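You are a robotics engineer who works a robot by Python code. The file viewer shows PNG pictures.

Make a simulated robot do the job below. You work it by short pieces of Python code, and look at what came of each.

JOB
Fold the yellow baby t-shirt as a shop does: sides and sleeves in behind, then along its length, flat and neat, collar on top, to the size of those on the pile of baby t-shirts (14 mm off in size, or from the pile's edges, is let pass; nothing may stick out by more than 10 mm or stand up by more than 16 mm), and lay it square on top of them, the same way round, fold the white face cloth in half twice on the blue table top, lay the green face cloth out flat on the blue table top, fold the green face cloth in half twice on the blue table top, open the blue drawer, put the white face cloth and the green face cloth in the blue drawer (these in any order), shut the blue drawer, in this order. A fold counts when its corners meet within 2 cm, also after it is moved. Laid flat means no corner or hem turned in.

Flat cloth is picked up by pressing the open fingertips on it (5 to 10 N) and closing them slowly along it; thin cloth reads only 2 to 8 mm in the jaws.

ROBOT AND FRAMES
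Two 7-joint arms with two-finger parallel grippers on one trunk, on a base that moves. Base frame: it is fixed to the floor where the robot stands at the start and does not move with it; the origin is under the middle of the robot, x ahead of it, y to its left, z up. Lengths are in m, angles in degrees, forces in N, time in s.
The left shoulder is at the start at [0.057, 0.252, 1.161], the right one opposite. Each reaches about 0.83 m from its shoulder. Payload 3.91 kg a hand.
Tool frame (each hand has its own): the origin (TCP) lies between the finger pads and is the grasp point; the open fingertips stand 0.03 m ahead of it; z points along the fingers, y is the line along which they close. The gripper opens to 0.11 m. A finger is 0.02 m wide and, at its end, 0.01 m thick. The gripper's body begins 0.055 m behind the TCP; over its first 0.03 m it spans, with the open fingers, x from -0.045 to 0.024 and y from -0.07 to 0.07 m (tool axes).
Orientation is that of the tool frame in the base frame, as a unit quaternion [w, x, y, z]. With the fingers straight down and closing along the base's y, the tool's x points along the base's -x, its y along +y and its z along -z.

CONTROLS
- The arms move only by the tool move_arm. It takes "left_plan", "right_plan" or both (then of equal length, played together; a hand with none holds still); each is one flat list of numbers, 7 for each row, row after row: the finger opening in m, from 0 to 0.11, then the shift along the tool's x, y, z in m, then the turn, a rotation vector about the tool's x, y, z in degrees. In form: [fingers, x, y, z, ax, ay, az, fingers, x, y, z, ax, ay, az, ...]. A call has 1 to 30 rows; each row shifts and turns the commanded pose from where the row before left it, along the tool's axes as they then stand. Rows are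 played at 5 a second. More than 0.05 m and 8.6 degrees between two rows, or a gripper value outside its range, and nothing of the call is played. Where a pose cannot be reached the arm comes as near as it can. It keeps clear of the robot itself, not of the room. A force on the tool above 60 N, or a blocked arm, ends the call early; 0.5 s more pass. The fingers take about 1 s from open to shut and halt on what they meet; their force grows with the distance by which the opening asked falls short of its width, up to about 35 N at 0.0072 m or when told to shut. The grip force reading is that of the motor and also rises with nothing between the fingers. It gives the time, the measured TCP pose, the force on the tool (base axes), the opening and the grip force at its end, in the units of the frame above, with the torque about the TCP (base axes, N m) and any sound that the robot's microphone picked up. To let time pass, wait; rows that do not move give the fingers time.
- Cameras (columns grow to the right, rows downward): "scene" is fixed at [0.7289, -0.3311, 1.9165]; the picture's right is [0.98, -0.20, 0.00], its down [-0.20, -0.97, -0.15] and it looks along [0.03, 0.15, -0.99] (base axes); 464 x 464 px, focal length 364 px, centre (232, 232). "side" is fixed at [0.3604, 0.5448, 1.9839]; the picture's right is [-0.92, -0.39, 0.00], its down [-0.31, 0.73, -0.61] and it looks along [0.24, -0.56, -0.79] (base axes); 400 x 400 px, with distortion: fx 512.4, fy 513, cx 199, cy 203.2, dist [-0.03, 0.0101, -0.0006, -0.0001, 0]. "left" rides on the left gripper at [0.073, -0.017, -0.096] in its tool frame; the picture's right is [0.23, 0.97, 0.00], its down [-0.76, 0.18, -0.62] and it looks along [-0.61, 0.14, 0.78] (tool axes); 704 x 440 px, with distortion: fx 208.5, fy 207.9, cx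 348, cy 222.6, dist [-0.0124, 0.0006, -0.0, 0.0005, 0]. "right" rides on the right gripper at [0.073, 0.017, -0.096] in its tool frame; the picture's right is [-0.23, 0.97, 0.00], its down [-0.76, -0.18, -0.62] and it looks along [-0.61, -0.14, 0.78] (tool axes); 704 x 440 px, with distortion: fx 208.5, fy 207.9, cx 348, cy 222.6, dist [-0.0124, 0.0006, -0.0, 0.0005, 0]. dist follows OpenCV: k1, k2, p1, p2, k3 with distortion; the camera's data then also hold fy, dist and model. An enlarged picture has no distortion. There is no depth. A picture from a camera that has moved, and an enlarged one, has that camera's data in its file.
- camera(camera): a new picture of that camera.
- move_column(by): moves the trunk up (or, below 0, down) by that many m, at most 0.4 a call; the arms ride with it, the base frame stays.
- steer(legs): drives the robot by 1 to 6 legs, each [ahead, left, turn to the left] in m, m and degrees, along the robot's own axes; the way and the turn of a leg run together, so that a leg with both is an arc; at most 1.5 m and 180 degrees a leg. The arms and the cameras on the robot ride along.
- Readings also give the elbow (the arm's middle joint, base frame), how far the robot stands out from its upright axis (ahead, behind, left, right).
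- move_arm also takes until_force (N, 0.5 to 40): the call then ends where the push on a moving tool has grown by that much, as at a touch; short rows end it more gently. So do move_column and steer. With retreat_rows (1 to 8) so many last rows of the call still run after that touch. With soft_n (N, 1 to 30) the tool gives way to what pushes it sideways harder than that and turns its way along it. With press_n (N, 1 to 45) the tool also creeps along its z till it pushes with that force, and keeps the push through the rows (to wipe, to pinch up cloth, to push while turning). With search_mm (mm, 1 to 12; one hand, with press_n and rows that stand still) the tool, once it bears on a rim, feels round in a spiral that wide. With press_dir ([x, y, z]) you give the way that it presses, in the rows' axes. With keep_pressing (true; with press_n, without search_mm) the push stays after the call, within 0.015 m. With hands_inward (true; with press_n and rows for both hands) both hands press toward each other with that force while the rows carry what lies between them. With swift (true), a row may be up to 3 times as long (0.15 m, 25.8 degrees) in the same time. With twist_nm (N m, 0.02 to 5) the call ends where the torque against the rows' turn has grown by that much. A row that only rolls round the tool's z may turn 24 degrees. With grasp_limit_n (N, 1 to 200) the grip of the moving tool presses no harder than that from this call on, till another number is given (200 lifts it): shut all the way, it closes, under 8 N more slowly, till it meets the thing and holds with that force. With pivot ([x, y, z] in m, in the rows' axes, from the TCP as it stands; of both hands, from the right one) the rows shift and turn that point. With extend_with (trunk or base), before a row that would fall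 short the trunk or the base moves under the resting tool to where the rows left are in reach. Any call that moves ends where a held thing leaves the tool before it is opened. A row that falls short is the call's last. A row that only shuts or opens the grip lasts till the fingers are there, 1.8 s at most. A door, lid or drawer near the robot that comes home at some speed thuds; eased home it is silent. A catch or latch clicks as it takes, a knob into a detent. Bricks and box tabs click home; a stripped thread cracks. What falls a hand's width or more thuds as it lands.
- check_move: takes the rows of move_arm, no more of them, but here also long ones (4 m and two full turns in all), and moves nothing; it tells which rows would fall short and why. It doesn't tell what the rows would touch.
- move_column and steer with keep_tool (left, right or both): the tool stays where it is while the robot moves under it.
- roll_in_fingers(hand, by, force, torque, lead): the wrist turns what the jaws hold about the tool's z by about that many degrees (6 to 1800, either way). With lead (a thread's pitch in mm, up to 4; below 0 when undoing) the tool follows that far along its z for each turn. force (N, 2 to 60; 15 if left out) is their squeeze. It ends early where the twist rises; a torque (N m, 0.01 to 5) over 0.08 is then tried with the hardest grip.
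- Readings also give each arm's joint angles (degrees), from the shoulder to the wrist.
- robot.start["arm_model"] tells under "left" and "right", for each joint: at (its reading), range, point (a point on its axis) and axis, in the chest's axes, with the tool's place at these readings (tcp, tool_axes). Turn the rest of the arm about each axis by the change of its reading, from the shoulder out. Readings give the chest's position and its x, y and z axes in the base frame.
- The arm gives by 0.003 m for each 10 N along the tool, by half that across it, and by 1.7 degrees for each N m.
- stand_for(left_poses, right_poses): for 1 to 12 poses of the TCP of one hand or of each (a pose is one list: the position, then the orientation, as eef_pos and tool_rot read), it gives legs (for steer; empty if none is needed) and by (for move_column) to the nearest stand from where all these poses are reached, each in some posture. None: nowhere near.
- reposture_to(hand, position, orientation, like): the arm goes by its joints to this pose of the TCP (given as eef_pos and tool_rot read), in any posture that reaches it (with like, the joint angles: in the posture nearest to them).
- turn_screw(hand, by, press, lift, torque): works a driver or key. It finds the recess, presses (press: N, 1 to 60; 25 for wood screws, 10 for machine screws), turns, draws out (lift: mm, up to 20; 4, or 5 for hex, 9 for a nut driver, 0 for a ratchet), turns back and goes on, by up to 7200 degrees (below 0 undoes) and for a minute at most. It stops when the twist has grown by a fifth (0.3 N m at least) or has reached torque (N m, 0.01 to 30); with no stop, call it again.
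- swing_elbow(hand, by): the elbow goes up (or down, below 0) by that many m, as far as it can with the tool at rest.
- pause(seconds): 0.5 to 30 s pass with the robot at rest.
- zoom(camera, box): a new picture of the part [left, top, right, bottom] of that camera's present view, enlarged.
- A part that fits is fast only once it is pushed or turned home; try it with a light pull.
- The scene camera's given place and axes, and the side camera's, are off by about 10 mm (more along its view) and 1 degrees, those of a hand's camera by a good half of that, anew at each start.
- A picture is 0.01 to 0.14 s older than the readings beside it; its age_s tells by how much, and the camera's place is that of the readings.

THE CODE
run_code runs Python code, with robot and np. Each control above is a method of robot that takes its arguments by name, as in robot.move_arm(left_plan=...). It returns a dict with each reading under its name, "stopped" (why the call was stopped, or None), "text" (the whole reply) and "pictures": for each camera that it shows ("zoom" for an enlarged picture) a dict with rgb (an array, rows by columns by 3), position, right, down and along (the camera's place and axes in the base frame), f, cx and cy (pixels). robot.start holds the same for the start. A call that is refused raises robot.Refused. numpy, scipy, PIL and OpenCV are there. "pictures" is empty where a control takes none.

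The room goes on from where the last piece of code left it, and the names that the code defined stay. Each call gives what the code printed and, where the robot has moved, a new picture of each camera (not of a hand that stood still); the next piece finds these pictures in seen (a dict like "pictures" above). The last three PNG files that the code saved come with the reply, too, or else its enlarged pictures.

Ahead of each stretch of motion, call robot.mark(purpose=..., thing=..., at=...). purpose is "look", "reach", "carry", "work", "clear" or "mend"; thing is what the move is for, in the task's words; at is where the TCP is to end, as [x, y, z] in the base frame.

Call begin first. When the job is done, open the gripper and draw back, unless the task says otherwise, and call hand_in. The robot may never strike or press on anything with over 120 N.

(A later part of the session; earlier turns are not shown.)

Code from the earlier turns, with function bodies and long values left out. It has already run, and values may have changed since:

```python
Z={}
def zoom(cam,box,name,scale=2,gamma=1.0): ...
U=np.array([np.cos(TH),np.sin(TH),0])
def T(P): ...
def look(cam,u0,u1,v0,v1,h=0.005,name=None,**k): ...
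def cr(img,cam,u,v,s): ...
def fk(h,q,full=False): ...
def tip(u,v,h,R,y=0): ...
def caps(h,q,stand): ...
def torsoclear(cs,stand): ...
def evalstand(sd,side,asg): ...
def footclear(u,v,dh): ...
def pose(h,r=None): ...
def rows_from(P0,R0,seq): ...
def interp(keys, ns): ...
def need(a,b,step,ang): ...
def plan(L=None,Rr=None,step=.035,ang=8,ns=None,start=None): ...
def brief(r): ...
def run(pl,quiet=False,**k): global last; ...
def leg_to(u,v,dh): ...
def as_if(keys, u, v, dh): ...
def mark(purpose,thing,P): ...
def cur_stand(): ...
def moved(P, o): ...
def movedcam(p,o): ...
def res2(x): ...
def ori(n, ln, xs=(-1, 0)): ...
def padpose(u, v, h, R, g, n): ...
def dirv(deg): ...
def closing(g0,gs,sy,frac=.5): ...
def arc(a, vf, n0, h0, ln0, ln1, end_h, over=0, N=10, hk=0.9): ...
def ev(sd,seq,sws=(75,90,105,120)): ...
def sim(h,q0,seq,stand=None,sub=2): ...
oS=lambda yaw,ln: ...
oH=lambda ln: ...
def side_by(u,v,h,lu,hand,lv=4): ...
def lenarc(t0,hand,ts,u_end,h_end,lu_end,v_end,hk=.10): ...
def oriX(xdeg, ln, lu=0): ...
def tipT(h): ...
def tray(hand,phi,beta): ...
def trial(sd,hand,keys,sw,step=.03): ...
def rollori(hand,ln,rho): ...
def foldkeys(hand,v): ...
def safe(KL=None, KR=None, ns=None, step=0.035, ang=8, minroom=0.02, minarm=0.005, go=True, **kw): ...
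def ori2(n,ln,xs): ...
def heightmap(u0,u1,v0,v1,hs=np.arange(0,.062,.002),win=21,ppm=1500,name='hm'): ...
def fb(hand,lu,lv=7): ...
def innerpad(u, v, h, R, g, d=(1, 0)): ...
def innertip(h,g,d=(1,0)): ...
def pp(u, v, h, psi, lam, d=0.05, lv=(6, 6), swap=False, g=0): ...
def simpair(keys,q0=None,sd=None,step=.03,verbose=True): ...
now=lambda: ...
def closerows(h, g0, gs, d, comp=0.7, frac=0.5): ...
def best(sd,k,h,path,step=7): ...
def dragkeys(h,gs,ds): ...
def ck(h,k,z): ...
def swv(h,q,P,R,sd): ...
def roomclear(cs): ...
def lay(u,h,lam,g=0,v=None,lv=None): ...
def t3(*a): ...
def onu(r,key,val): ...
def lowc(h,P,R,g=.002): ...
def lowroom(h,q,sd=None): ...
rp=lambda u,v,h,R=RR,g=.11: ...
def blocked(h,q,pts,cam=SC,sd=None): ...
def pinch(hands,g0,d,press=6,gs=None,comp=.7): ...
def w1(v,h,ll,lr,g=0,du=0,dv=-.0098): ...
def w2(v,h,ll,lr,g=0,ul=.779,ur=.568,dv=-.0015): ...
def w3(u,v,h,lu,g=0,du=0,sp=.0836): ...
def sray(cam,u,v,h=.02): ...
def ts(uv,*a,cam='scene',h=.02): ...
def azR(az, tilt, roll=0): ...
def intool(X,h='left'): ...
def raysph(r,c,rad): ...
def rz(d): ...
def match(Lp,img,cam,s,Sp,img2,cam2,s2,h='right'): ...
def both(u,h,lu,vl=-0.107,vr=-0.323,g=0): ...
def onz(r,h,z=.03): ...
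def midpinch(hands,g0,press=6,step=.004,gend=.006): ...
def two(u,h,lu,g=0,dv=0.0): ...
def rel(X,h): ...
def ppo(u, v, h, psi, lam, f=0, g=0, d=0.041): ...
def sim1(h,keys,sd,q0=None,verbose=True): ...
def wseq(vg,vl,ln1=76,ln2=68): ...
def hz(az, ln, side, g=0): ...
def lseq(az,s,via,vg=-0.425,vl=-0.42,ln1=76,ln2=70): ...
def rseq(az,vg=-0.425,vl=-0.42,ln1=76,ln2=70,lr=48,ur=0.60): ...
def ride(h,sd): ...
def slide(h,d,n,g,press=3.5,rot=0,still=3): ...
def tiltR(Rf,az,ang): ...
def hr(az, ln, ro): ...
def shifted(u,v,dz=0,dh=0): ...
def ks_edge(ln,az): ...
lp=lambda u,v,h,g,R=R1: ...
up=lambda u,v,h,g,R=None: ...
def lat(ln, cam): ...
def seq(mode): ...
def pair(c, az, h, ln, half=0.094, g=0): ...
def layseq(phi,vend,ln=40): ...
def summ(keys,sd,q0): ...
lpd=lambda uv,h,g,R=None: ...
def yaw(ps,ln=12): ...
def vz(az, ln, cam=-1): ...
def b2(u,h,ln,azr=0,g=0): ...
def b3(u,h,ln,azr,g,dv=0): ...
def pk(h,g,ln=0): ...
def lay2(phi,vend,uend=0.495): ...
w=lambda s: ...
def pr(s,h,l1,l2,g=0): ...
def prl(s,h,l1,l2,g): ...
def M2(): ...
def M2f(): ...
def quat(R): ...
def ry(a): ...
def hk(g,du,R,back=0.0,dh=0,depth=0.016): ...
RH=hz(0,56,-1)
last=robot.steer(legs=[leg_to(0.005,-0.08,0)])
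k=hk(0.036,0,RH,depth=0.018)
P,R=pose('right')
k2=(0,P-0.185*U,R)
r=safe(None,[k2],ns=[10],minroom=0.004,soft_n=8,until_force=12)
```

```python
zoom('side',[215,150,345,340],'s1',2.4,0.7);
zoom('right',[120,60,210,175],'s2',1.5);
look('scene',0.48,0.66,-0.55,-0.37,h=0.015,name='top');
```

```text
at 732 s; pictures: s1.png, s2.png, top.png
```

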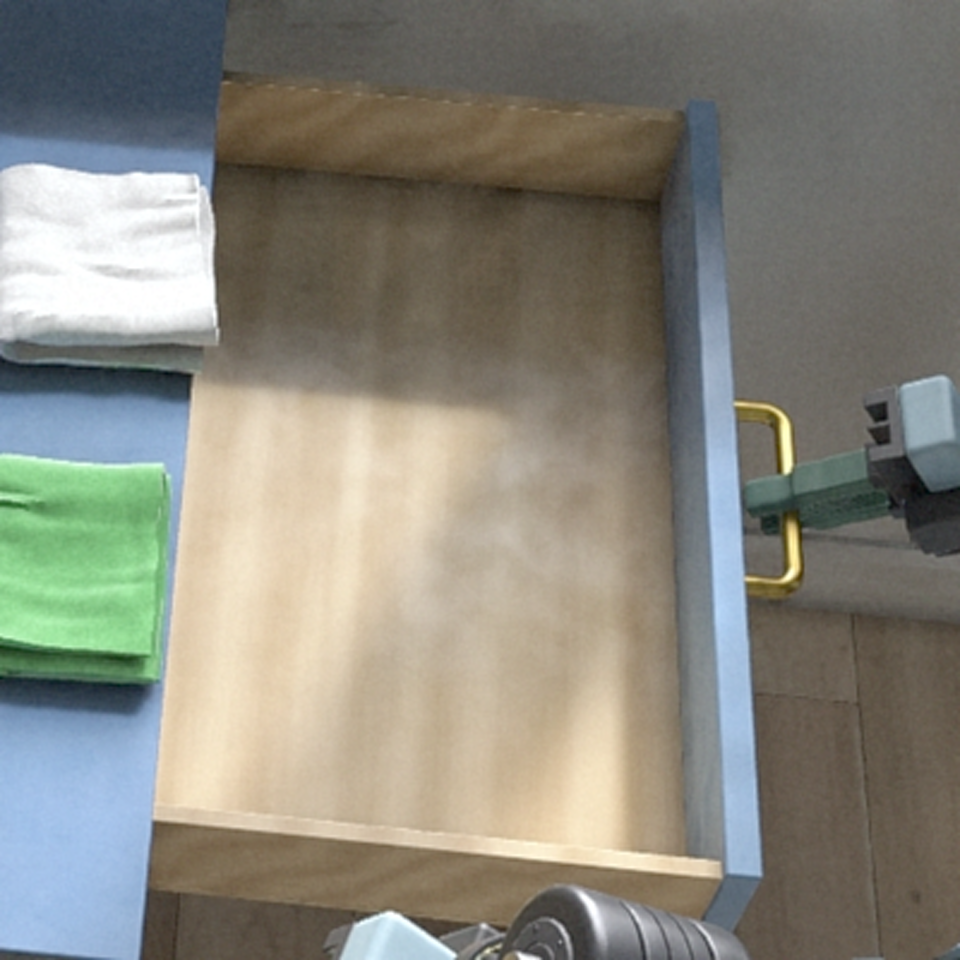

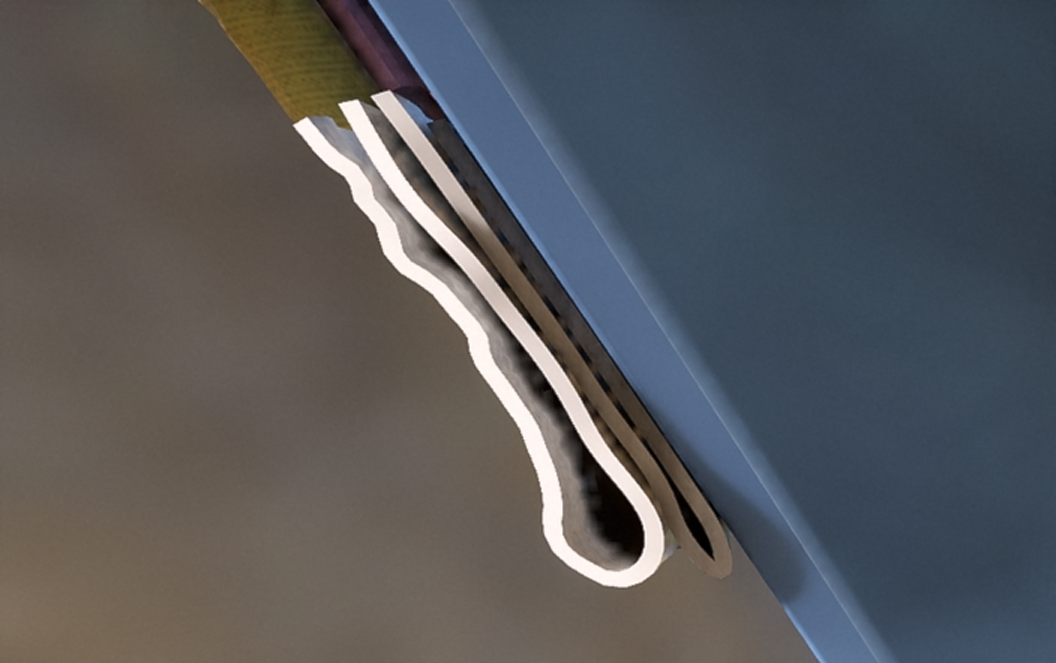

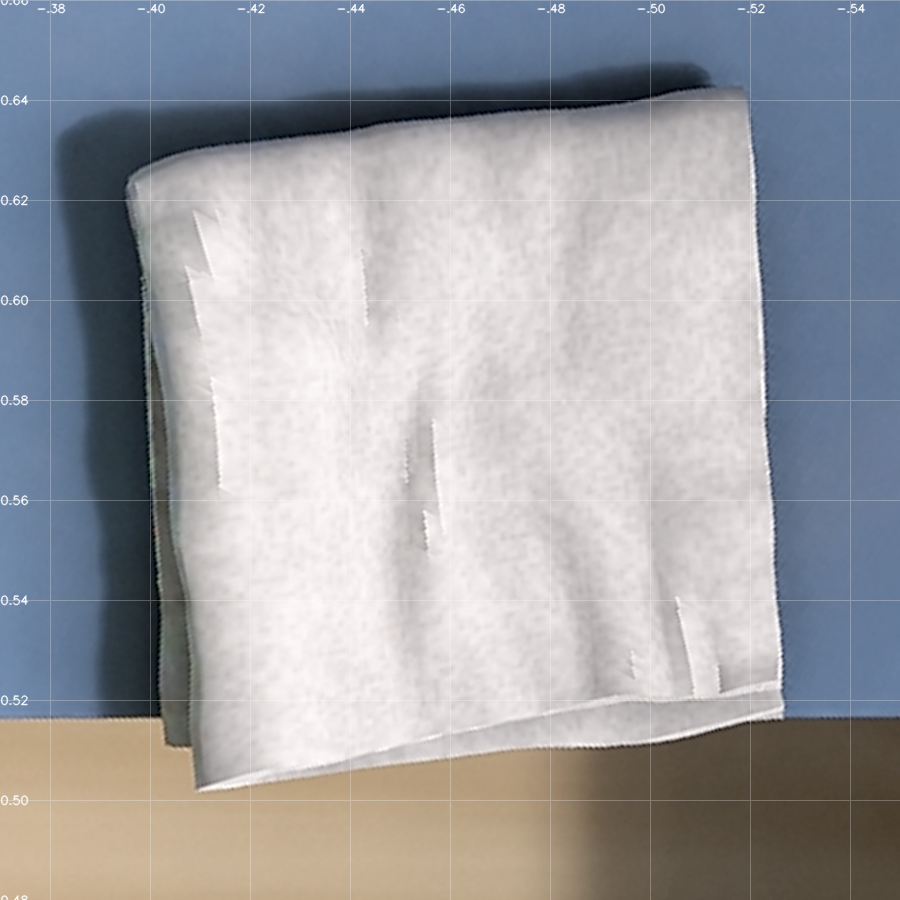

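```python
print('floor near right',ts((0.252,-0.646),('s1','side',660,204,2.4),h=-0.03))
print('front top inner left',ts((0.2255,-0.151),('s1','side',724,876,2.4),h=-0.03))
print('front top outer left',ts((0.2075,-0.151),('s1','side',762,876,2.4),h=-0.03))
print('front top inner right',ts((0.2255,-0.666),('s1','side',688,100,2.4),h=-0.03))
print('left wall top inner near',ts((0.229,-0.165),('s1','side',722,862,2.4),h=-0.03))
print('floor right junction',onu(cr('s1','side',218,162,2.4),'v',-0.652),onu(cr('s1','side',660,204,2.4),'u',0.227))
print(T(onu_ if 0 else Z['top']['position']))
o,d=sray('scene',0.251,-0.187,-0.03);print('floor near left',onu((o,d),'u',0.227))
```

```text
floor near right (array([ 0.225 , -0.6562, -0.126 ]), array([0.0013, 0.0013]))
front top inner left (array([ 0.2258, -0.1501, -0.0327]), array([0.0011, 0.0011]))
front top outer left (array([ 0.2079, -0.1509, -0.0303]), array([0.0005, 0.0005]))
front top inner right (array([ 0.225 , -0.6664, -0.0339]), array([0.0007, 0.0007]))
left wall top inner near (array([ 0.2255, -0.1615, -0.0416]), array([0.0001, 0.0001]))
floor right junction [ 0.5142 -0.652  -0.116 ] [ 0.227  -0.6533 -0.123 ]
[ 0.6021 -0.5276  1.1357]
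floor near left [ 0.227  -0.1641 -0.1111]
at 732 s; pictures: none, as the robot has not moved
```

```python
HF=-0.118
DU=0.2255  # inner face of the drawer front
def boxd(p,lo,hi): return np.linalg.norm(np.maximum(np.maximum(np.array(lo)-p,p-np.array(hi)),0),axis=-1)
def handpts(g,P,R,side=1):
    pts=[]
    for s,ys,xs in[(-.055,(-.07,.07),(-.045,.024)),(-.085,(-.07,.07),(-.045,.024)),(-.12,(-.06,.06),(-.04,.04))]:
        pts+=[(x,y,s) for x in xs for y in np.linspace(*ys,5)]
    for s in(-.13,-.145,-.16): pts+=[(.045*np.cos(a),.045*np.sin(a),s) for a in np.linspace(0,6.28,13)]
    pts+=[(.075+a,.017*side+b,-.105+c) for a in(-.02,.02) for b in(-.02,.02) for c in(-.02,.02)]
    f=[(x,sg_*(g/2+t),s) for x in(-.01,.01) for sg_ in(-1,1) for s,t in[(.03,0),(.03,.01),(.005,.015),(-.05,.02)]]
    cv=lambda a:np.array([T(P+R@np.array(p)) for p in a])
    return cv(pts),cv(f)
def obst(p,du=None):
    du=DU if du is None else du
    return np.stack([boxd(p,(du-.018,-.667,-.128),(du,-.15,-.031)),boxd(p,(du,-.163,-.128),(.7,-.15,-.041)),boxd(p,(du,-.667,-.128),(.7,-.654,-.041)),boxd(p,(du,-.667,-.128),(.7,-.15,HF)),boxd(p,(.516,-.755,-.025),(1.2,.5,0)),boxd(p,(du-.068,-.475,-.083),(du-.018,-.343,-.070))],-1)
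def simd(keys,h='right',q0=None,sd=None,du=None):
    sd=sd or cur_stand();q=np.array(last[h+'_joint angles']) if q0 is None else q0
    ns=[need(a,b,.01,4) for a,b in zip(keys,keys[1:])];seq=interp(keys,ns);o=sim(h,q,seq,sd);j0=0
    for i,j in enumerate(np.cumsum(ns)):
        b=[];f=[];w=[];rc=[];tc=[]
        for (g,P,R),(q,e) in zip(seq[j0:j],o[j0:j]):
            bp,fp=handpts(g,P,R);b.append(obst(bp,du).min(0));f.append(obst(fp,du).min(0));C=caps(h,q,sd)
            a_,b_,_=C[1];w.append(obst(np.array([T(a_+(b_-a_)*t) for t in np.linspace(0,1,8)]),du).min()-.06);rc.append(roomclear(C[:2]));tc.append(torsoclear(C,sd))
        print(i+1,'err %.3f'%max(x[1] for x in o[j0:j]),'body',np.min(b,0).round(3),'fing',np.min(f,0).round(3),'wrist %.3f room %.3f torso %.3f'%(min(w),min(rc),min(tc)),q.round().astype(int))
        j0=j
    return q
P,R,pts,_=fk('right',np.array(last['right_joint angles']),True);print('wrist to TCP',np.linalg.norm(pts[5]-P))
RP=hz(0,62,-1)
def pick(vv,u0,u1=0.518,hp=0.0165):
    return [(0.075,*tip(0.47,vv,0.018,RP)),up(u0,vv,0.040,0.075,RP),up(u0,vv,hp,0.075,RP),up(u1,vv,hp,0.075,RP),up(u1,vv,hp,0.022,RP)]
def slide_in(vv,ue=0.42):
    return [(0,*tip(0.49,vv,0.003,hz(0,61,-1))),(0,*tip(0.463,vv,-0.028,hz(0,57,-1))),(0,*tip(0.442,vv,-0.062,hz(0,53,-1))),(0,*tip(ue+.006,vv,-0.085,hz(0,50,-1))),(0,*tip(ue,vv,-0.096,hz(0,49,-1)))]
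P,R=pose('right');vw=-0.477
leave=[(0.04,P,R),(0.04,P-0.035*R[:,2]-0.005*U,R),(0.05,*tip(0.152,-0.42,-0.02,hz(0,54,-1))),(0.06,*tip(0.19,-0.43,0.038,hz(0,54,-1))),(0.07,*tip(0.32,-0.46,0.05,hz(0,58,-1)))]
ks=[now()[1]]+leave+pick(vw,0.545)+slide_in(vw)
q=simd(ks)
```

```text
wrist to TCP 0.19006393468675462
1 err 0.000 body [0.076 0.226 0.201 0.138 0.366 0.055] fing [0.008 0.242 0.232 0.056 0.319 0.   ] wrist 0.130 room 0.065 torso 0.149 [ 13  63 -94 109 -68 -72  41]
2 err 0.000 body [0.081 0.228 0.205 0.144 0.371 0.06 ] fing [0.014 0.242 0.233 0.062 0.324 0.002] wrist 0.136 room 0.065 torso 0.145 [  9  65 -96 112 -71 -76  41]
3 err 0.000 body [0.119 0.249 0.229 0.182 0.401 0.099] fing [0.041 0.249 0.235 0.098 0.344 0.021] wrist 0.174 room 0.069 torso 0.143 [ 10  73 -96 124 -69 -75  37]
4 err 0.000 body [0.14  0.267 0.23  0.206 0.382 0.123] fing [0.055 0.259 0.227 0.121 0.311 0.038] wrist 0.201 room 0.091 torso 0.144 [ 14  83 -93 135 -64 -72  33]
5 err 0.000 body [0.067 0.261 0.158 0.154 0.278 0.106] fing [0.041 0.268 0.191 0.129 0.193 0.077] wrist 0.151 room 0.121 torso 0.155 [ 27  85 -82 130 -48 -56  31]
6 err 0.000 body [0.065 0.265 0.115 0.114 0.134 0.106] fing [0.076 0.294 0.168 0.094 0.058 0.117] wrist 0.100 room 0.090 torso 0.193 [ 39  70 -75 106 -38 -40  26]
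7 err 0.000 body [0.115 0.27  0.107 0.103 0.079 0.153] fing [0.161 0.304 0.167 0.083 0.006 0.19 ] wrist 0.103 room 0.084 torso 0.184 [ 45  63 -75  95 -34 -34  22]
8 err 0.000 body [0.13  0.269 0.094 0.079 0.068 0.167] fing [0.204 0.304 0.167 0.059 0.011 0.226] wrist 0.100 room 0.080 torso 0.179 [ 43  60 -74  91 -38 -33  25]
9 err 0.000 body [0.107 0.269 0.094 0.079 0.074 0.146] fing [0.177 0.304 0.167 0.059 0.016 0.199] wrist 0.083 room 0.078 torso 0.180 [ 40  63 -74  95 -41 -36  27]
10 err 0.000 body [0.113 0.269 0.097 0.086 0.091 0.153] fing [0.185 0.304 0.167 0.073 0.008 0.21 ] wrist 0.090 room 0.079 torso 0.184 [ 43  64 -74  98 -35 -35  23]
11 err 0.000 body [0.116 0.27  0.106 0.101 0.095 0.154] fing [0.193 0.306 0.17  0.109 0.011 0.224] wrist 0.098 room 0.083 torso 0.187 [ 41  66 -75 101 -36 -37  24]
12 err 0.000 body [0.086 0.269 0.093 0.078 0.114 0.122] fing [0.162 0.304 0.167 0.082 0.029 0.19 ] wrist 0.074 room 0.080 torso 0.188 [ 38  66 -76 100 -36 -37  24]
13 err 0.000 body [0.061 0.269 0.084 0.051 0.109 0.093] fing [0.141 0.304 0.167 0.048 0.053 0.164] wrist 0.049 room 0.077 torso 0.186 [ 37  64 -78  97 -35 -36  24]
14 err 0.000 body [0.043 0.269 0.082 0.034 0.11  0.074] fing [0.126 0.304 0.167 0.025 0.082 0.146] wrist 0.033 room 0.075 torso 0.184 [ 36  63 -79  96 -34 -35  24]
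15 err 0.000 body [0.034 0.269 0.082 0.025 0.114 0.066] fing [0.121 0.304 0.167 0.014 0.105 0.139] wrist 0.024 room 0.074 torso 0.183 [ 36  63 -79  94 -34 -35  24]
at 732 s; pictures: none, as the robot has not moved
```

```python
pk=pick(vw,0.545)
mark('clear','blue drawer handle',leave[1][1])
r=safe(None,leave[:1],ns=[2],minroom=0.004)
mark('reach','white face cloth',pk[1][1])
r=safe(None,leave[1:]+pk[:2],ns=[2,2,3,4,5,4],minroom=0.004)
zoom('right',[200,40,500,290],'s2',1.5);
zoom('side',[175,165,265,255],'s1',2,0.7);
look('scene',0.46,0.66,-0.57,-0.37,h=0.015,name='top');
```

```text
hand room 0.273 rows 2 room 0.065 arm 0.384 every row is in reach OK
left tip [0.4324 0.0365 0.1404] z [ 0.41 -0.15 -0.9 ] x [ 0.34  0.94 -0.  ] open 0.0305 grip 0.1 F [-1.4 -0.5  0.7] 
    q [90.5, 40.9, -95.9, 125.9, 47.8, -74.7, -18.8] elb [0.294 0.372 0.379]
right tip [ 0.1816 -0.4126 -0.0863] z [ 0.83  0.   -0.55] x [ 0. -1.  0.] open 0.0398 grip 0.1 F [0.6 0.  0.3] 
    q [12.9, 63.0, -93.8, 108.6, -67.7, -71.6, 41.1] elb [ 0.025 -0.611  0.27 ]
t 733.1 stopped None stand [ 0.003 -0.077] -0.1 chest [ 0.013 -0.076  0.453] [-0.483, 0.032]
["right joints allow a turn about the tool's z of: [130.0, -220.0]", 'stops so far: 3']
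hand room 0.075 rows 20 room 0.066 arm 0.384 every row is in reach OK
left tip [0.4325 0.0365 0.1404] z [ 0.41 -0.15 -0.9 ] x [0.34 0.94 0.  ] open 0.0305 grip 0.0 F [-1.2 -0.7  0.1] 
    q [90.5, 40.9, -95.8, 125.9, 47.8, -74.8, -18.7] elb [0.295 0.372 0.378]
right tip [ 0.5209 -0.479   0.0072] z [ 0.88 -0.01 -0.48] x [-0.01 -1.    0.  ] open 0.0734 grip 0.0 F [0.3 0.  0.1] 
    q [42.8, 63.6, -72.6, 96.6, -32.6, -34.4, 20.2] elb [ 0.123 -0.614  0.299]
t 737.6 stopped None stand [ 0.003 -0.077] -0.1 chest [ 0.014 -0.076  0.453] [-0.483, 0.032]
["right joints allow a turn about the tool's z of: [310.0, -230.0]", 'stops so far: 3']
at 738 s; pictures: scene, right, side, s2.png, s1.png, top.png
```

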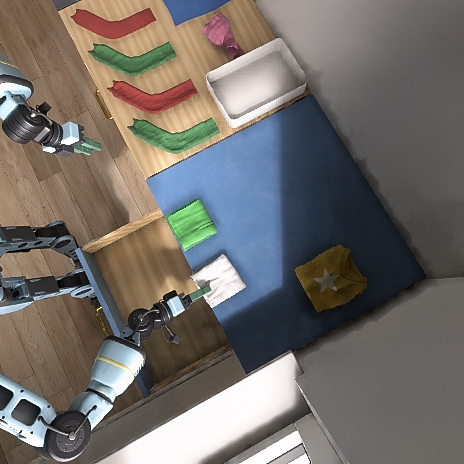

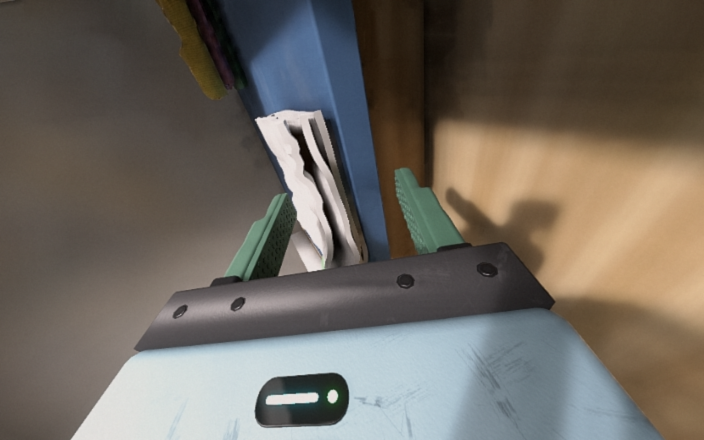

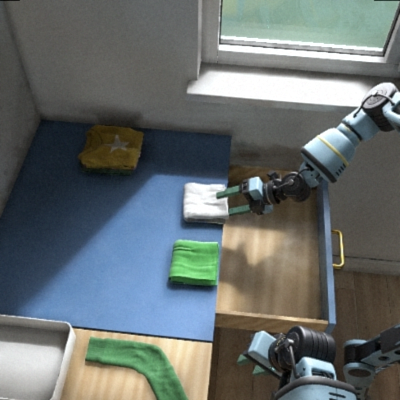

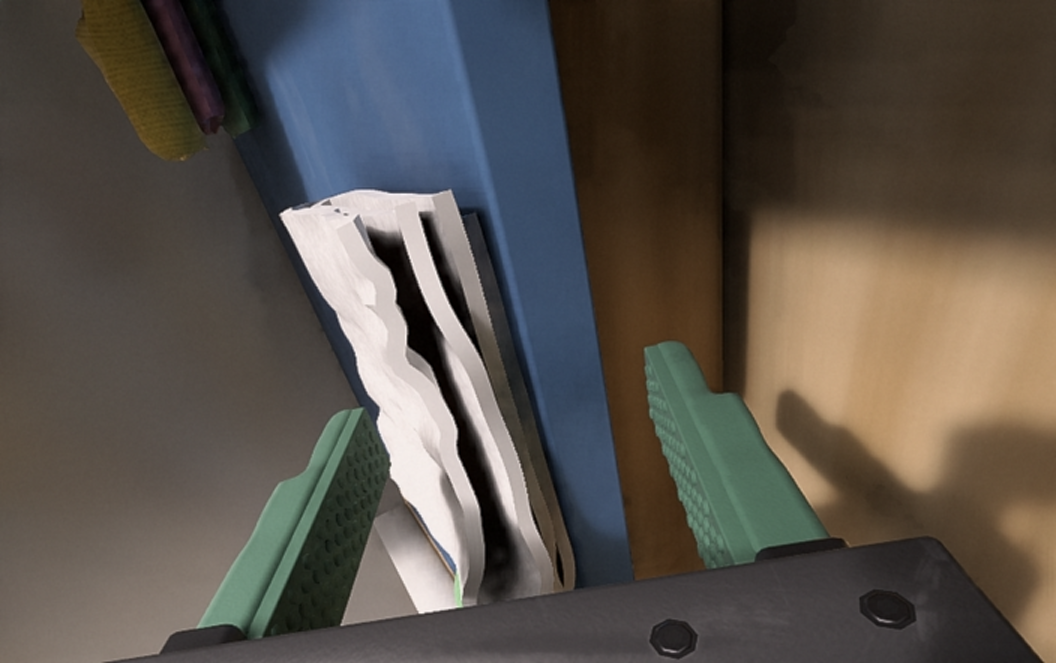

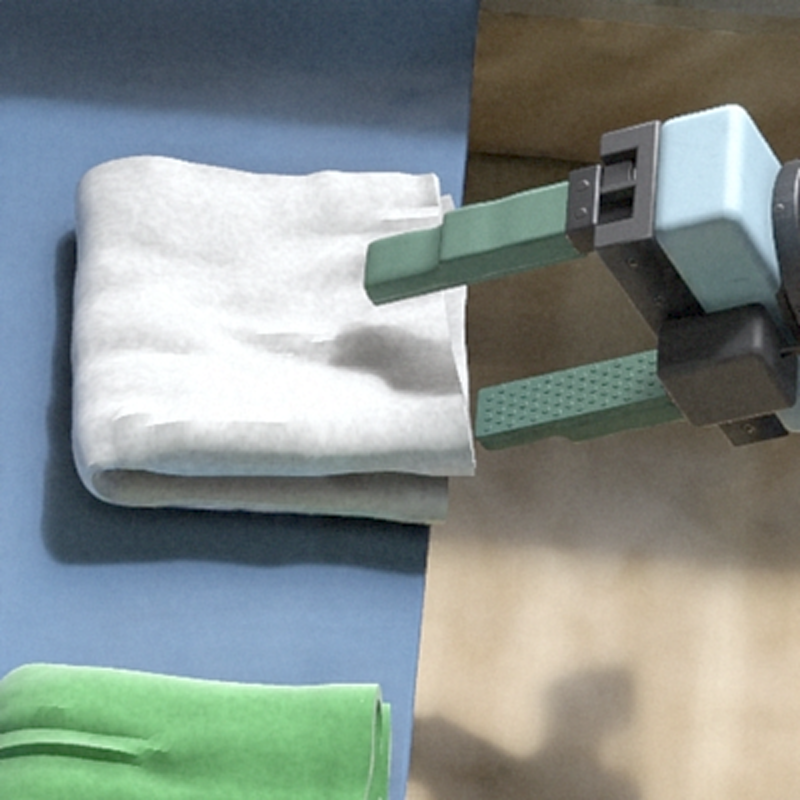

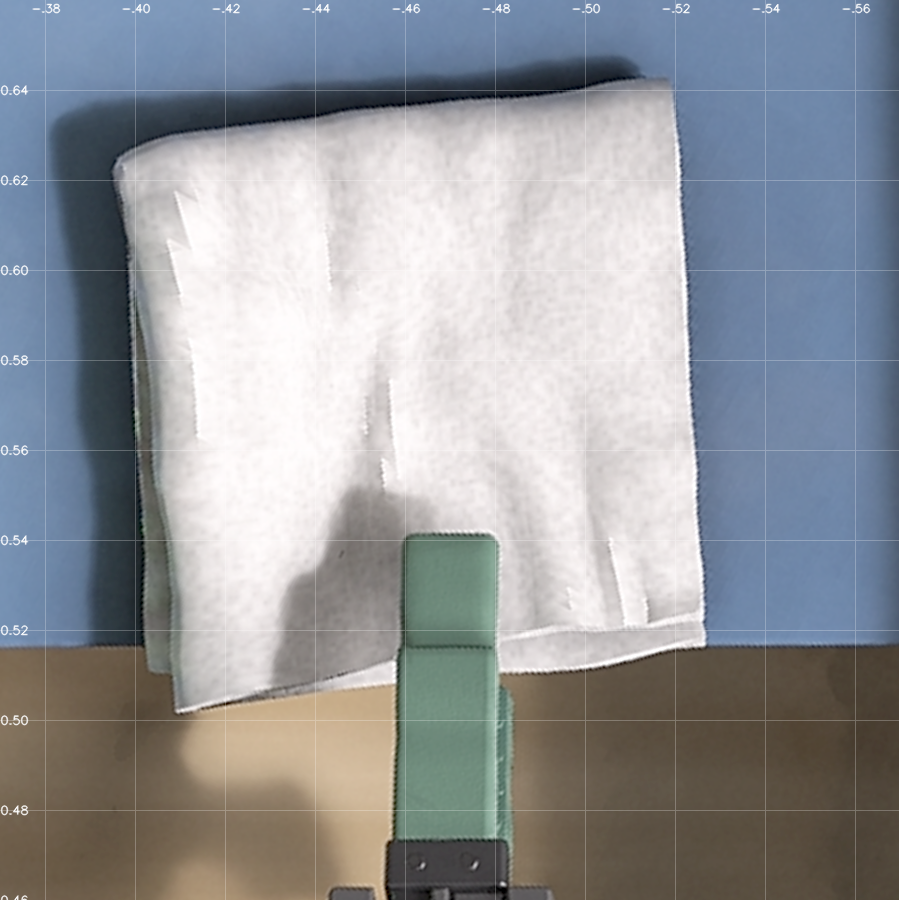

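```python
g_=0.0734
ks=[up(0.546,vw,0.032,g_,RP),up(0.5465,vw,0.0165,g_,RP)]
mark('reach','white face cloth',ks[-1][1])
r=safe(None,ks,ns=[1,3],minroom=0.004)
print('upper tip',T(pose('right')[0]+pose('right')[1]@np.array([0,-r['right_opening']/2,0.03])))
if not r['stopped']:
    ks=[up(0.518,vw,0.0165,g_,RP)]
    mark('work','draw the white face cloth over the table edge',ks[-1][1])
    r=safe(None,ks,ns=[5],minroom=0.004)
zoom('right',[200,40,500,290],'s2',1.5);
zoom('side',[175,165,265,255],'s1',2,0.7);
look('scene',0.46,0.66,-0.57,-0.37,h=0.015,name='top');
```

```text
hand room 0.063 rows 4 room 0.058 arm 0.384 every row is in reach OK
left tip [0.4324 0.0365 0.1403] z [ 0.41 -0.15 -0.9 ] x [0.34 0.94 0.  ] open 0.0305 grip 0.0 F [-1.  -0.8  0.1] 
    q [90.4, 40.9, -95.9, 125.8, 47.8, -74.7, -18.8] elb [0.294 0.371 0.379]
right tip [ 0.5291 -0.4779 -0.0155] z [ 0.88  0.   -0.47] x [ 0. -1. -0.] open 0.0736 grip 0.2 F [ 0.4 -0.1  1.6] 
    q [42.6, 60.0, -73.3, 90.4, -38.2, -32.3, 24.9] elb [ 0.131 -0.601  0.283]
t 738.7 stopped None stand [ 0.003 -0.077] -0.1 chest [ 0.013 -0.076  0.453] [-0.483, 0.032]
["right joints allow a turn about the tool's z of: [320.0, -230.0]", 'stops so far: 3']
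upper tip [ 0.5463 -0.4779  0.017 ]
hand room 0.068 rows 5 room 0.063 arm 0.384 every row is in reach OK
left tip [0.4324 0.0365 0.1404] z [ 0.41 -0.15 -0.9 ] x [ 0.34  0.94 -0.  ] open 0.0305 grip 0.1 F [-1.3 -0.8  0.1] 
    q [90.4, 40.9, -95.9, 125.9, 47.8, -74.7, -18.8] elb [0.294 0.371 0.379]
right tip [ 0.5003 -0.4763 -0.016 ] z [ 0.88  0.   -0.47] x [ 0. -1. -0.] open 0.0736 grip 0.2 F [ 0.7 -0.1  1.1] 
    q [38.9, 62.6, -72.7, 95.1, -40.8, -35.3, 26.6] elb [ 0.115 -0.61   0.289]
t 740.1 stopped None stand [ 0.003 -0.077] -0.1 chest [ 0.013 -0.076  0.453] [-0.483, 0.032]
["right joints allow a turn about the tool's z of: [310.0, -230.0]", 'stops so far: 3']
at 740 s; pictures: scene, right, side, s2.png, s1.png, top.png
```

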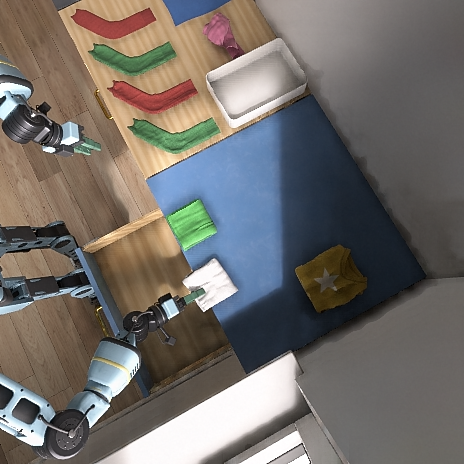

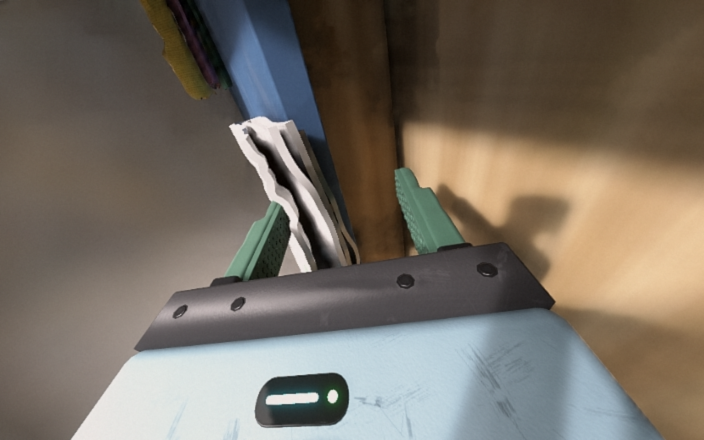

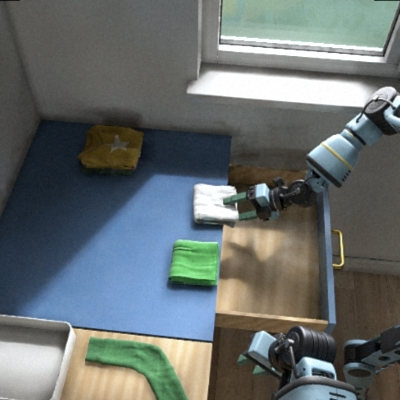

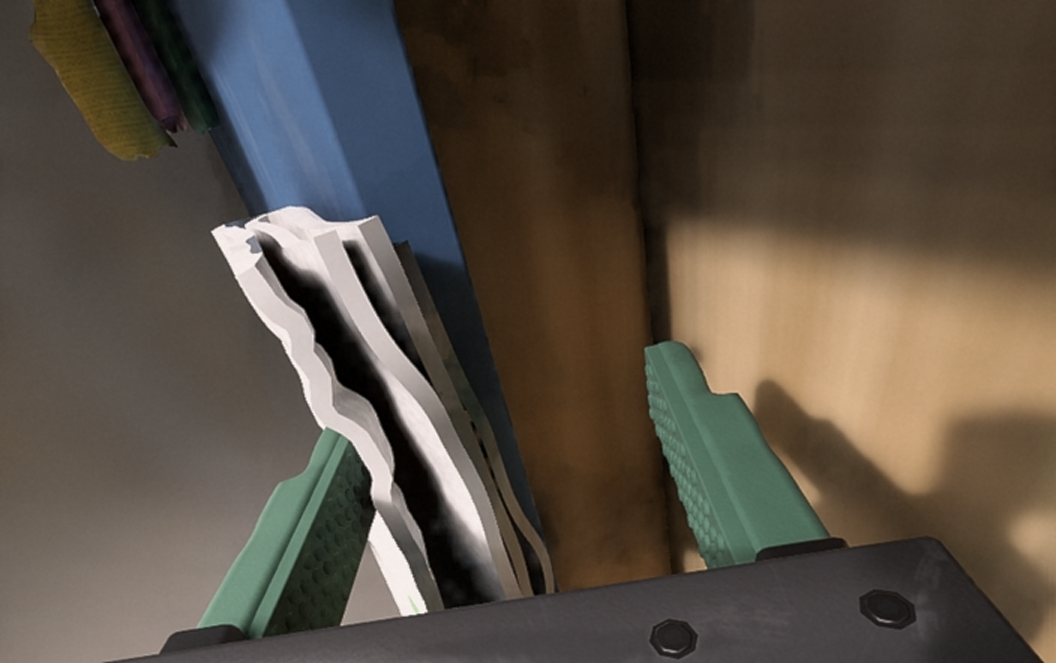

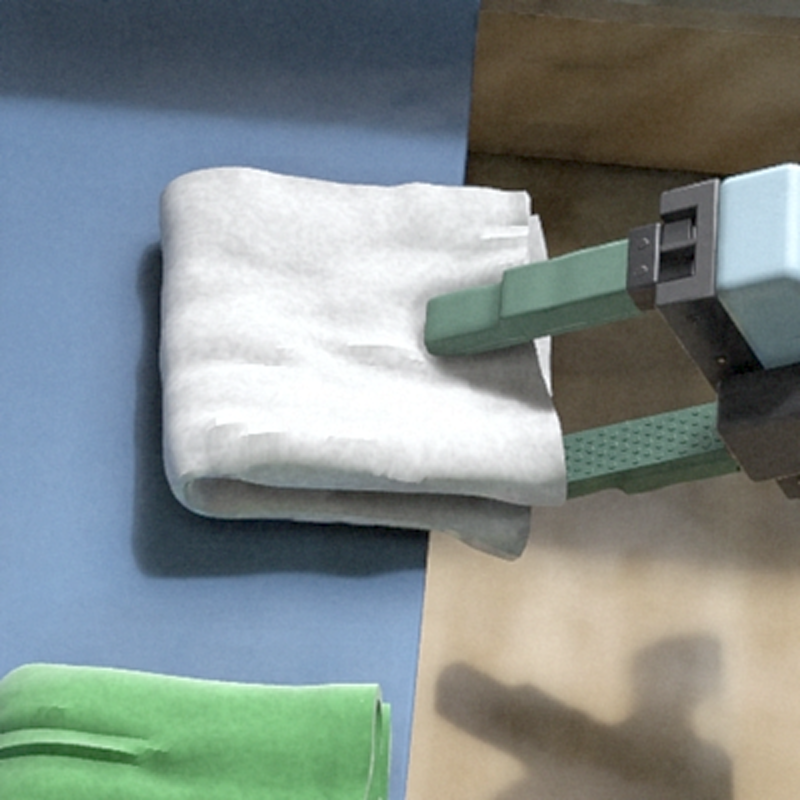

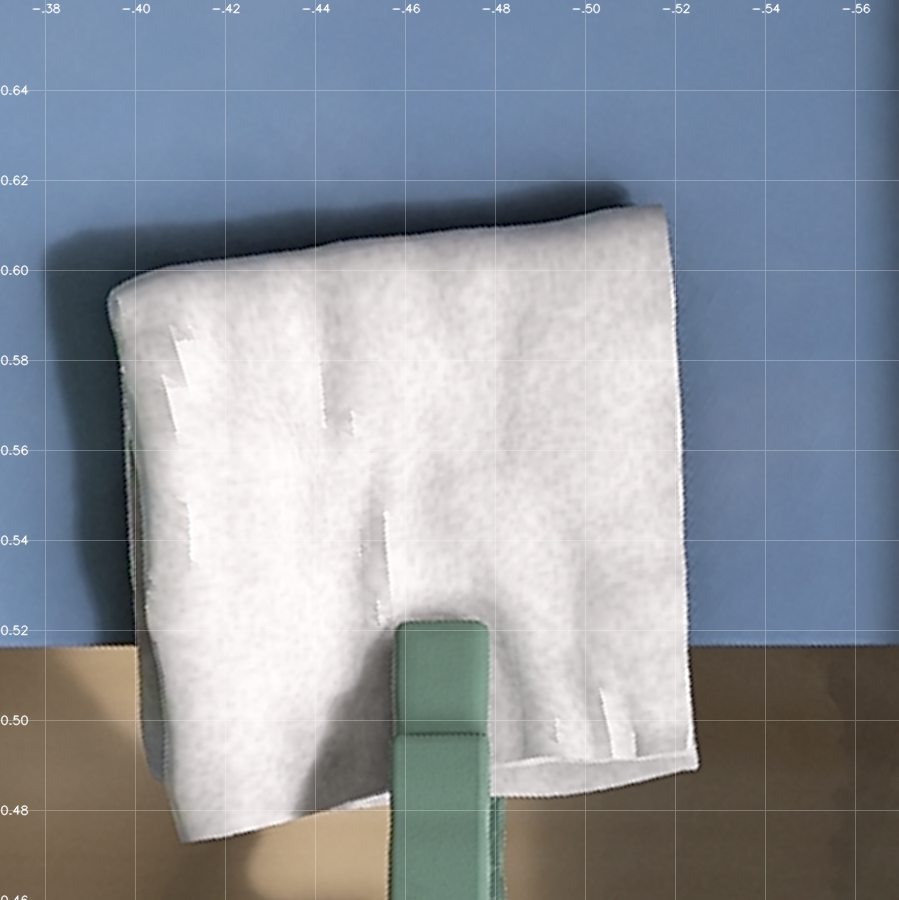

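```python
vw=-0.4765
ks=[up(0.520,vw,0.033,0.0736,RP),lp(0.5105,vw,-0.027,0.07,RP),lp(0.510,vw,0.001,0.040,RP),lp(0.510,vw,0.001,0.011,RP)]
kc=(0,ks[-1][1],ks[-1][2])
mark('reach','white face cloth',kc[1])
r=safe(None,ks+[kc,kc],ns=[2,2,4,4,1,1],minroom=0.004)
zoom('right',[200,40,500,290],'s2',1.5);
zoom('side',[175,165,265,255],'s1',2,0.7);
look('scene',0.46,0.66,-0.57,-0.37,h=0.015,name='top');
```

```text
hand room 0.074 rows 14 room 0.069 arm 0.384 every row is in reach OK
left tip [0.4323 0.0367 0.1402] z [ 0.41 -0.15 -0.9 ] x [ 0.34  0.94 -0.  ] open 0.0305 grip 0.1 F [-0.9 -0.7  0. ] 
    q [90.4, 40.9, -95.9, 125.8, 47.8, -74.7, -18.8] elb [0.294 0.371 0.379]
right tip [ 0.5147 -0.4768  0.0086] z [ 0.89  0.   -0.46] x [-0. -1. -0.] open 0.0095 grip 35.2 F [1.6 0.6 6.2] 
    q [41.2, 64.1, -71.8, 97.5, -35.1, -34.7, 21.9] elb [ 0.118 -0.615  0.299]
t 743.8 stopped None stand [ 0.003 -0.077] -0.1 chest [ 0.013 -0.076  0.453] [-0.483, 0.032]
["right joints allow a turn about the tool's z of: [310.0, -230.0]", 'stops so far: 3']
at 744 s; pictures: scene, right, side, s2.png, s1.png, top.png
```

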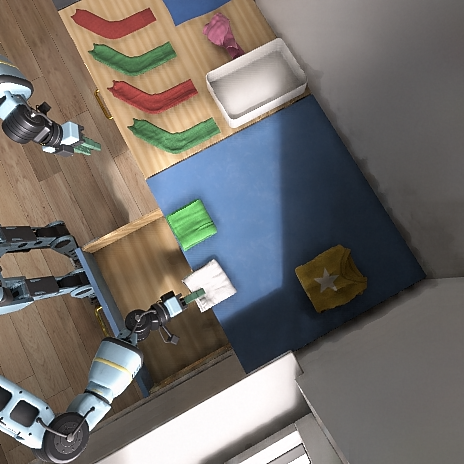

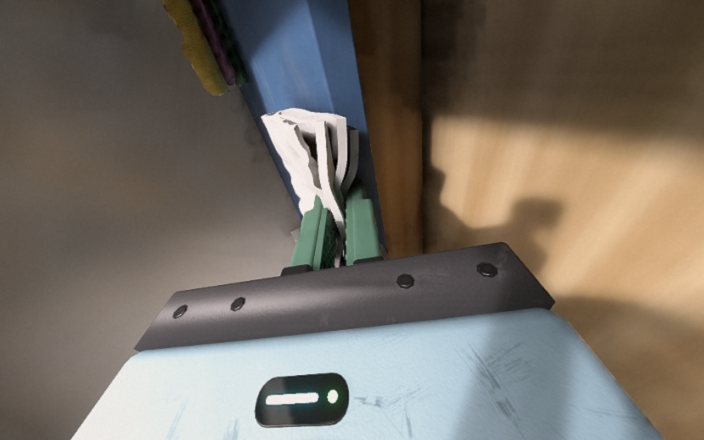

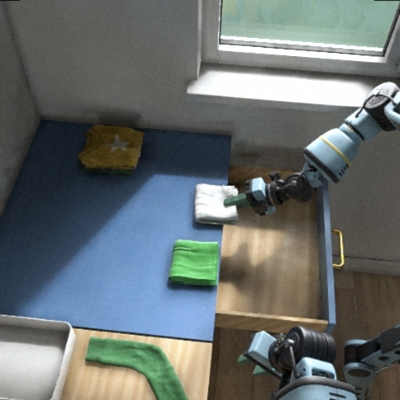

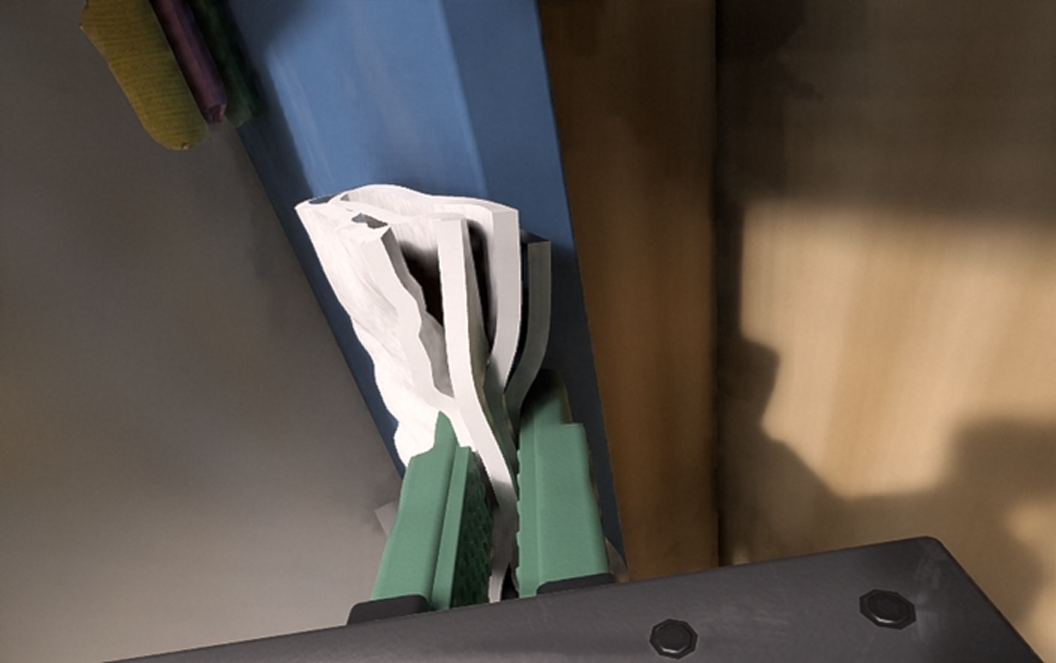

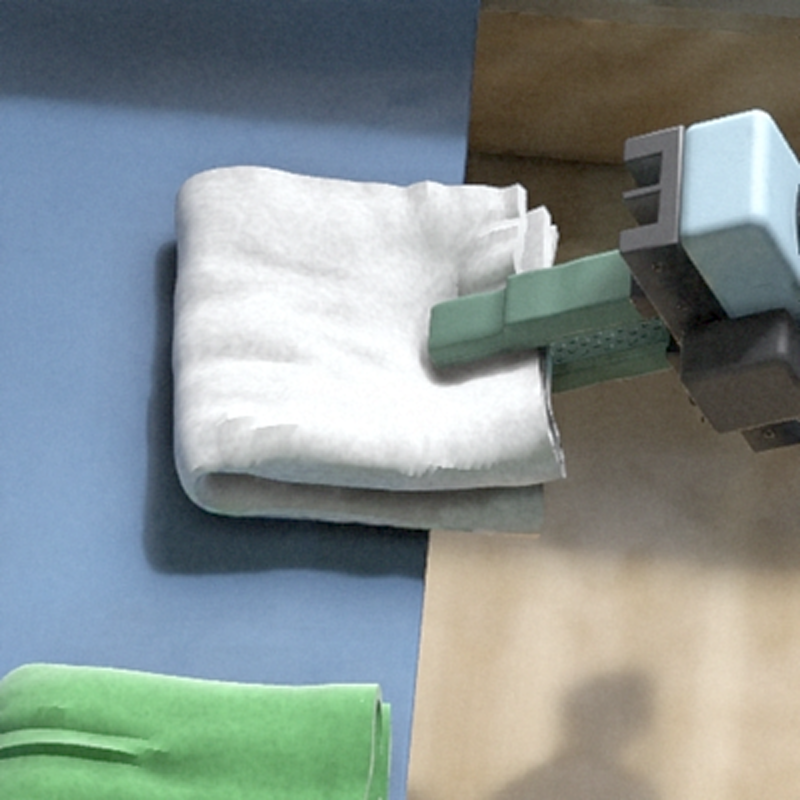

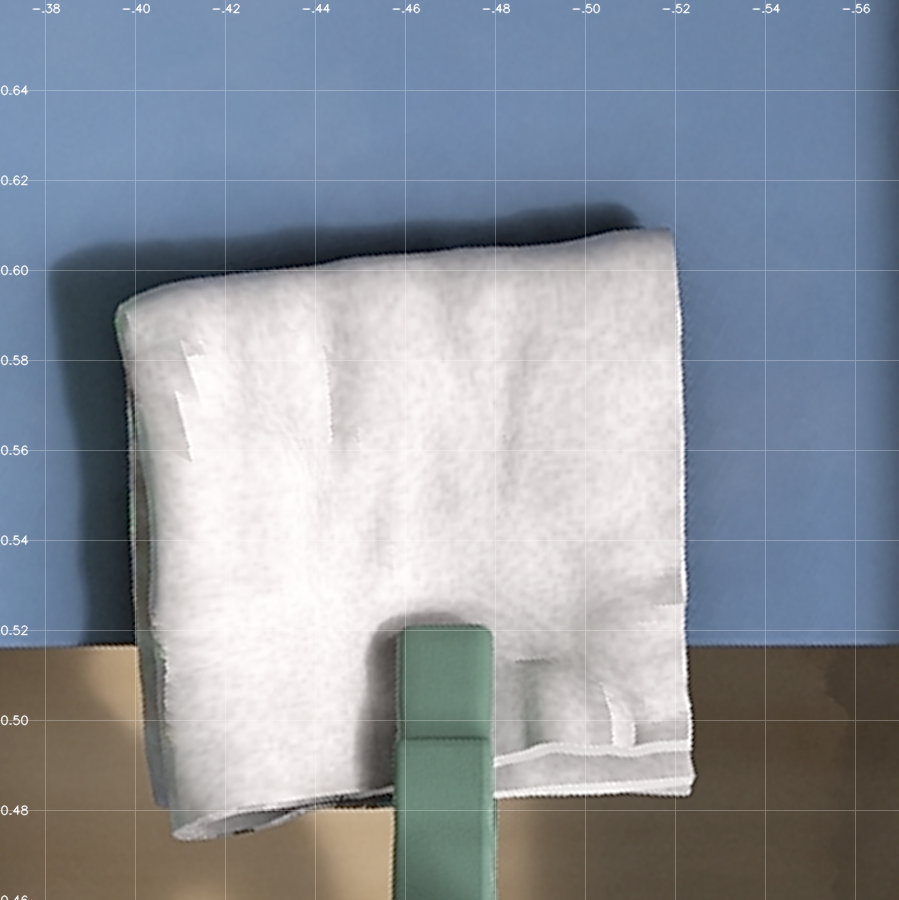

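```python
def slide_in(vv,ue=0.42):
    return [(0,*tip(0.505,vv,0.012,hz(0,62,-1))),(0,*tip(0.484,vv,0.004,hz(0,61,-1))),(0,*tip(0.461,vv,-0.026,hz(0,58,-1))),(0,*tip(0.442,vv,-0.060,hz(0,54,-1))),(0,*tip(ue+.006,vv,-0.081,hz(0,51,-1))),(0,*tip(ue,vv,-0.090,hz(0,50,-1)))]
ks=slide_in(vw)
simd([now()[1]]+ks)
mark('carry','white face cloth into the blue drawer',ks[-1][1])
r=safe(None,ks,ns=[2,2,3,3,3,2],minroom=0.004)
zoom('right',[200,40,500,290],'s2',1.5);
zoom('side',[205,195,295,285],'s1',2,0.7);
look('scene',0.35,0.55,-0.57,-0.37,h=-0.10,name='top');
```

```text
1 err 0.000 body [0.129 0.27  0.11  0.107 0.096 0.169] fing [0.209 0.307 0.173 0.12  0.011 0.24 ] wrist 0.109 room 0.083 torso 0.187 [ 41  65 -72 100 -35 -36  22]
2 err 0.000 body [0.113 0.27  0.107 0.102 0.106 0.15 ] fing [0.187 0.306 0.171 0.113 0.021 0.219] wrist 0.096 room 0.083 torso 0.188 [ 38  67 -72 102 -36 -37  23]
3 err 0.000 body [0.084 0.269 0.094 0.078 0.118 0.119] fing [0.16  0.304 0.168 0.084 0.034 0.188] wrist 0.071 room 0.079 torso 0.188 [ 36  66 -74 100 -38 -37  25]
4 err 0.000 body [0.059 0.268 0.085 0.051 0.112 0.092] fing [0.14  0.303 0.168 0.05  0.055 0.163] wrist 0.047 room 0.076 torso 0.185 [ 35  64 -75  97 -37 -36  24]
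5 err 0.000 body [0.042 0.268 0.083 0.036 0.112 0.074] fing [0.126 0.303 0.168 0.029 0.081 0.146] wrist 0.033 room 0.074 torso 0.184 [ 34  63 -76  96 -35 -35  24]
6 err 0.000 body [0.035 0.268 0.083 0.029 0.117 0.066] fing [0.12  0.303 0.167 0.02  0.102 0.139] wrist 0.026 room 0.073 torso 0.183 [ 34  63 -77  95 -35 -35  24]
hand room 0.092 rows 15 room 0.073 arm 0.384 every row is in reach OK
left tip [0.4325 0.0365 0.1404] z [ 0.41 -0.15 -0.9 ] x [0.34 0.94 0.  ] open 0.0305 grip 0.0 F [-1.1 -0.8  0. ] 
    q [90.4, 40.9, -95.9, 125.8, 47.8, -74.7, -18.8] elb [0.294 0.371 0.379]
right tip [ 0.4187 -0.4761 -0.0913] z [ 0.76 -0.   -0.65] x [-0. -1.  0.] open 0.0092 grip 34.9 F [1.2 0.1 1.7] 
    q [33.8, 62.8, -77.2, 95.0, -35.0, -35.0, 23.8] elb [ 0.098 -0.61   0.282]
t 747.3 stopped None stand [ 0.003 -0.077] -0.1 chest [ 0.013 -0.076  0.454] [-0.483, 0.032]
["right joints allow a turn about the tool's z of: [310.0, -230.0]", 'stops so far: 3']
at 747 s; pictures: scene, right, side, s2.png, s1.png, top.png
```

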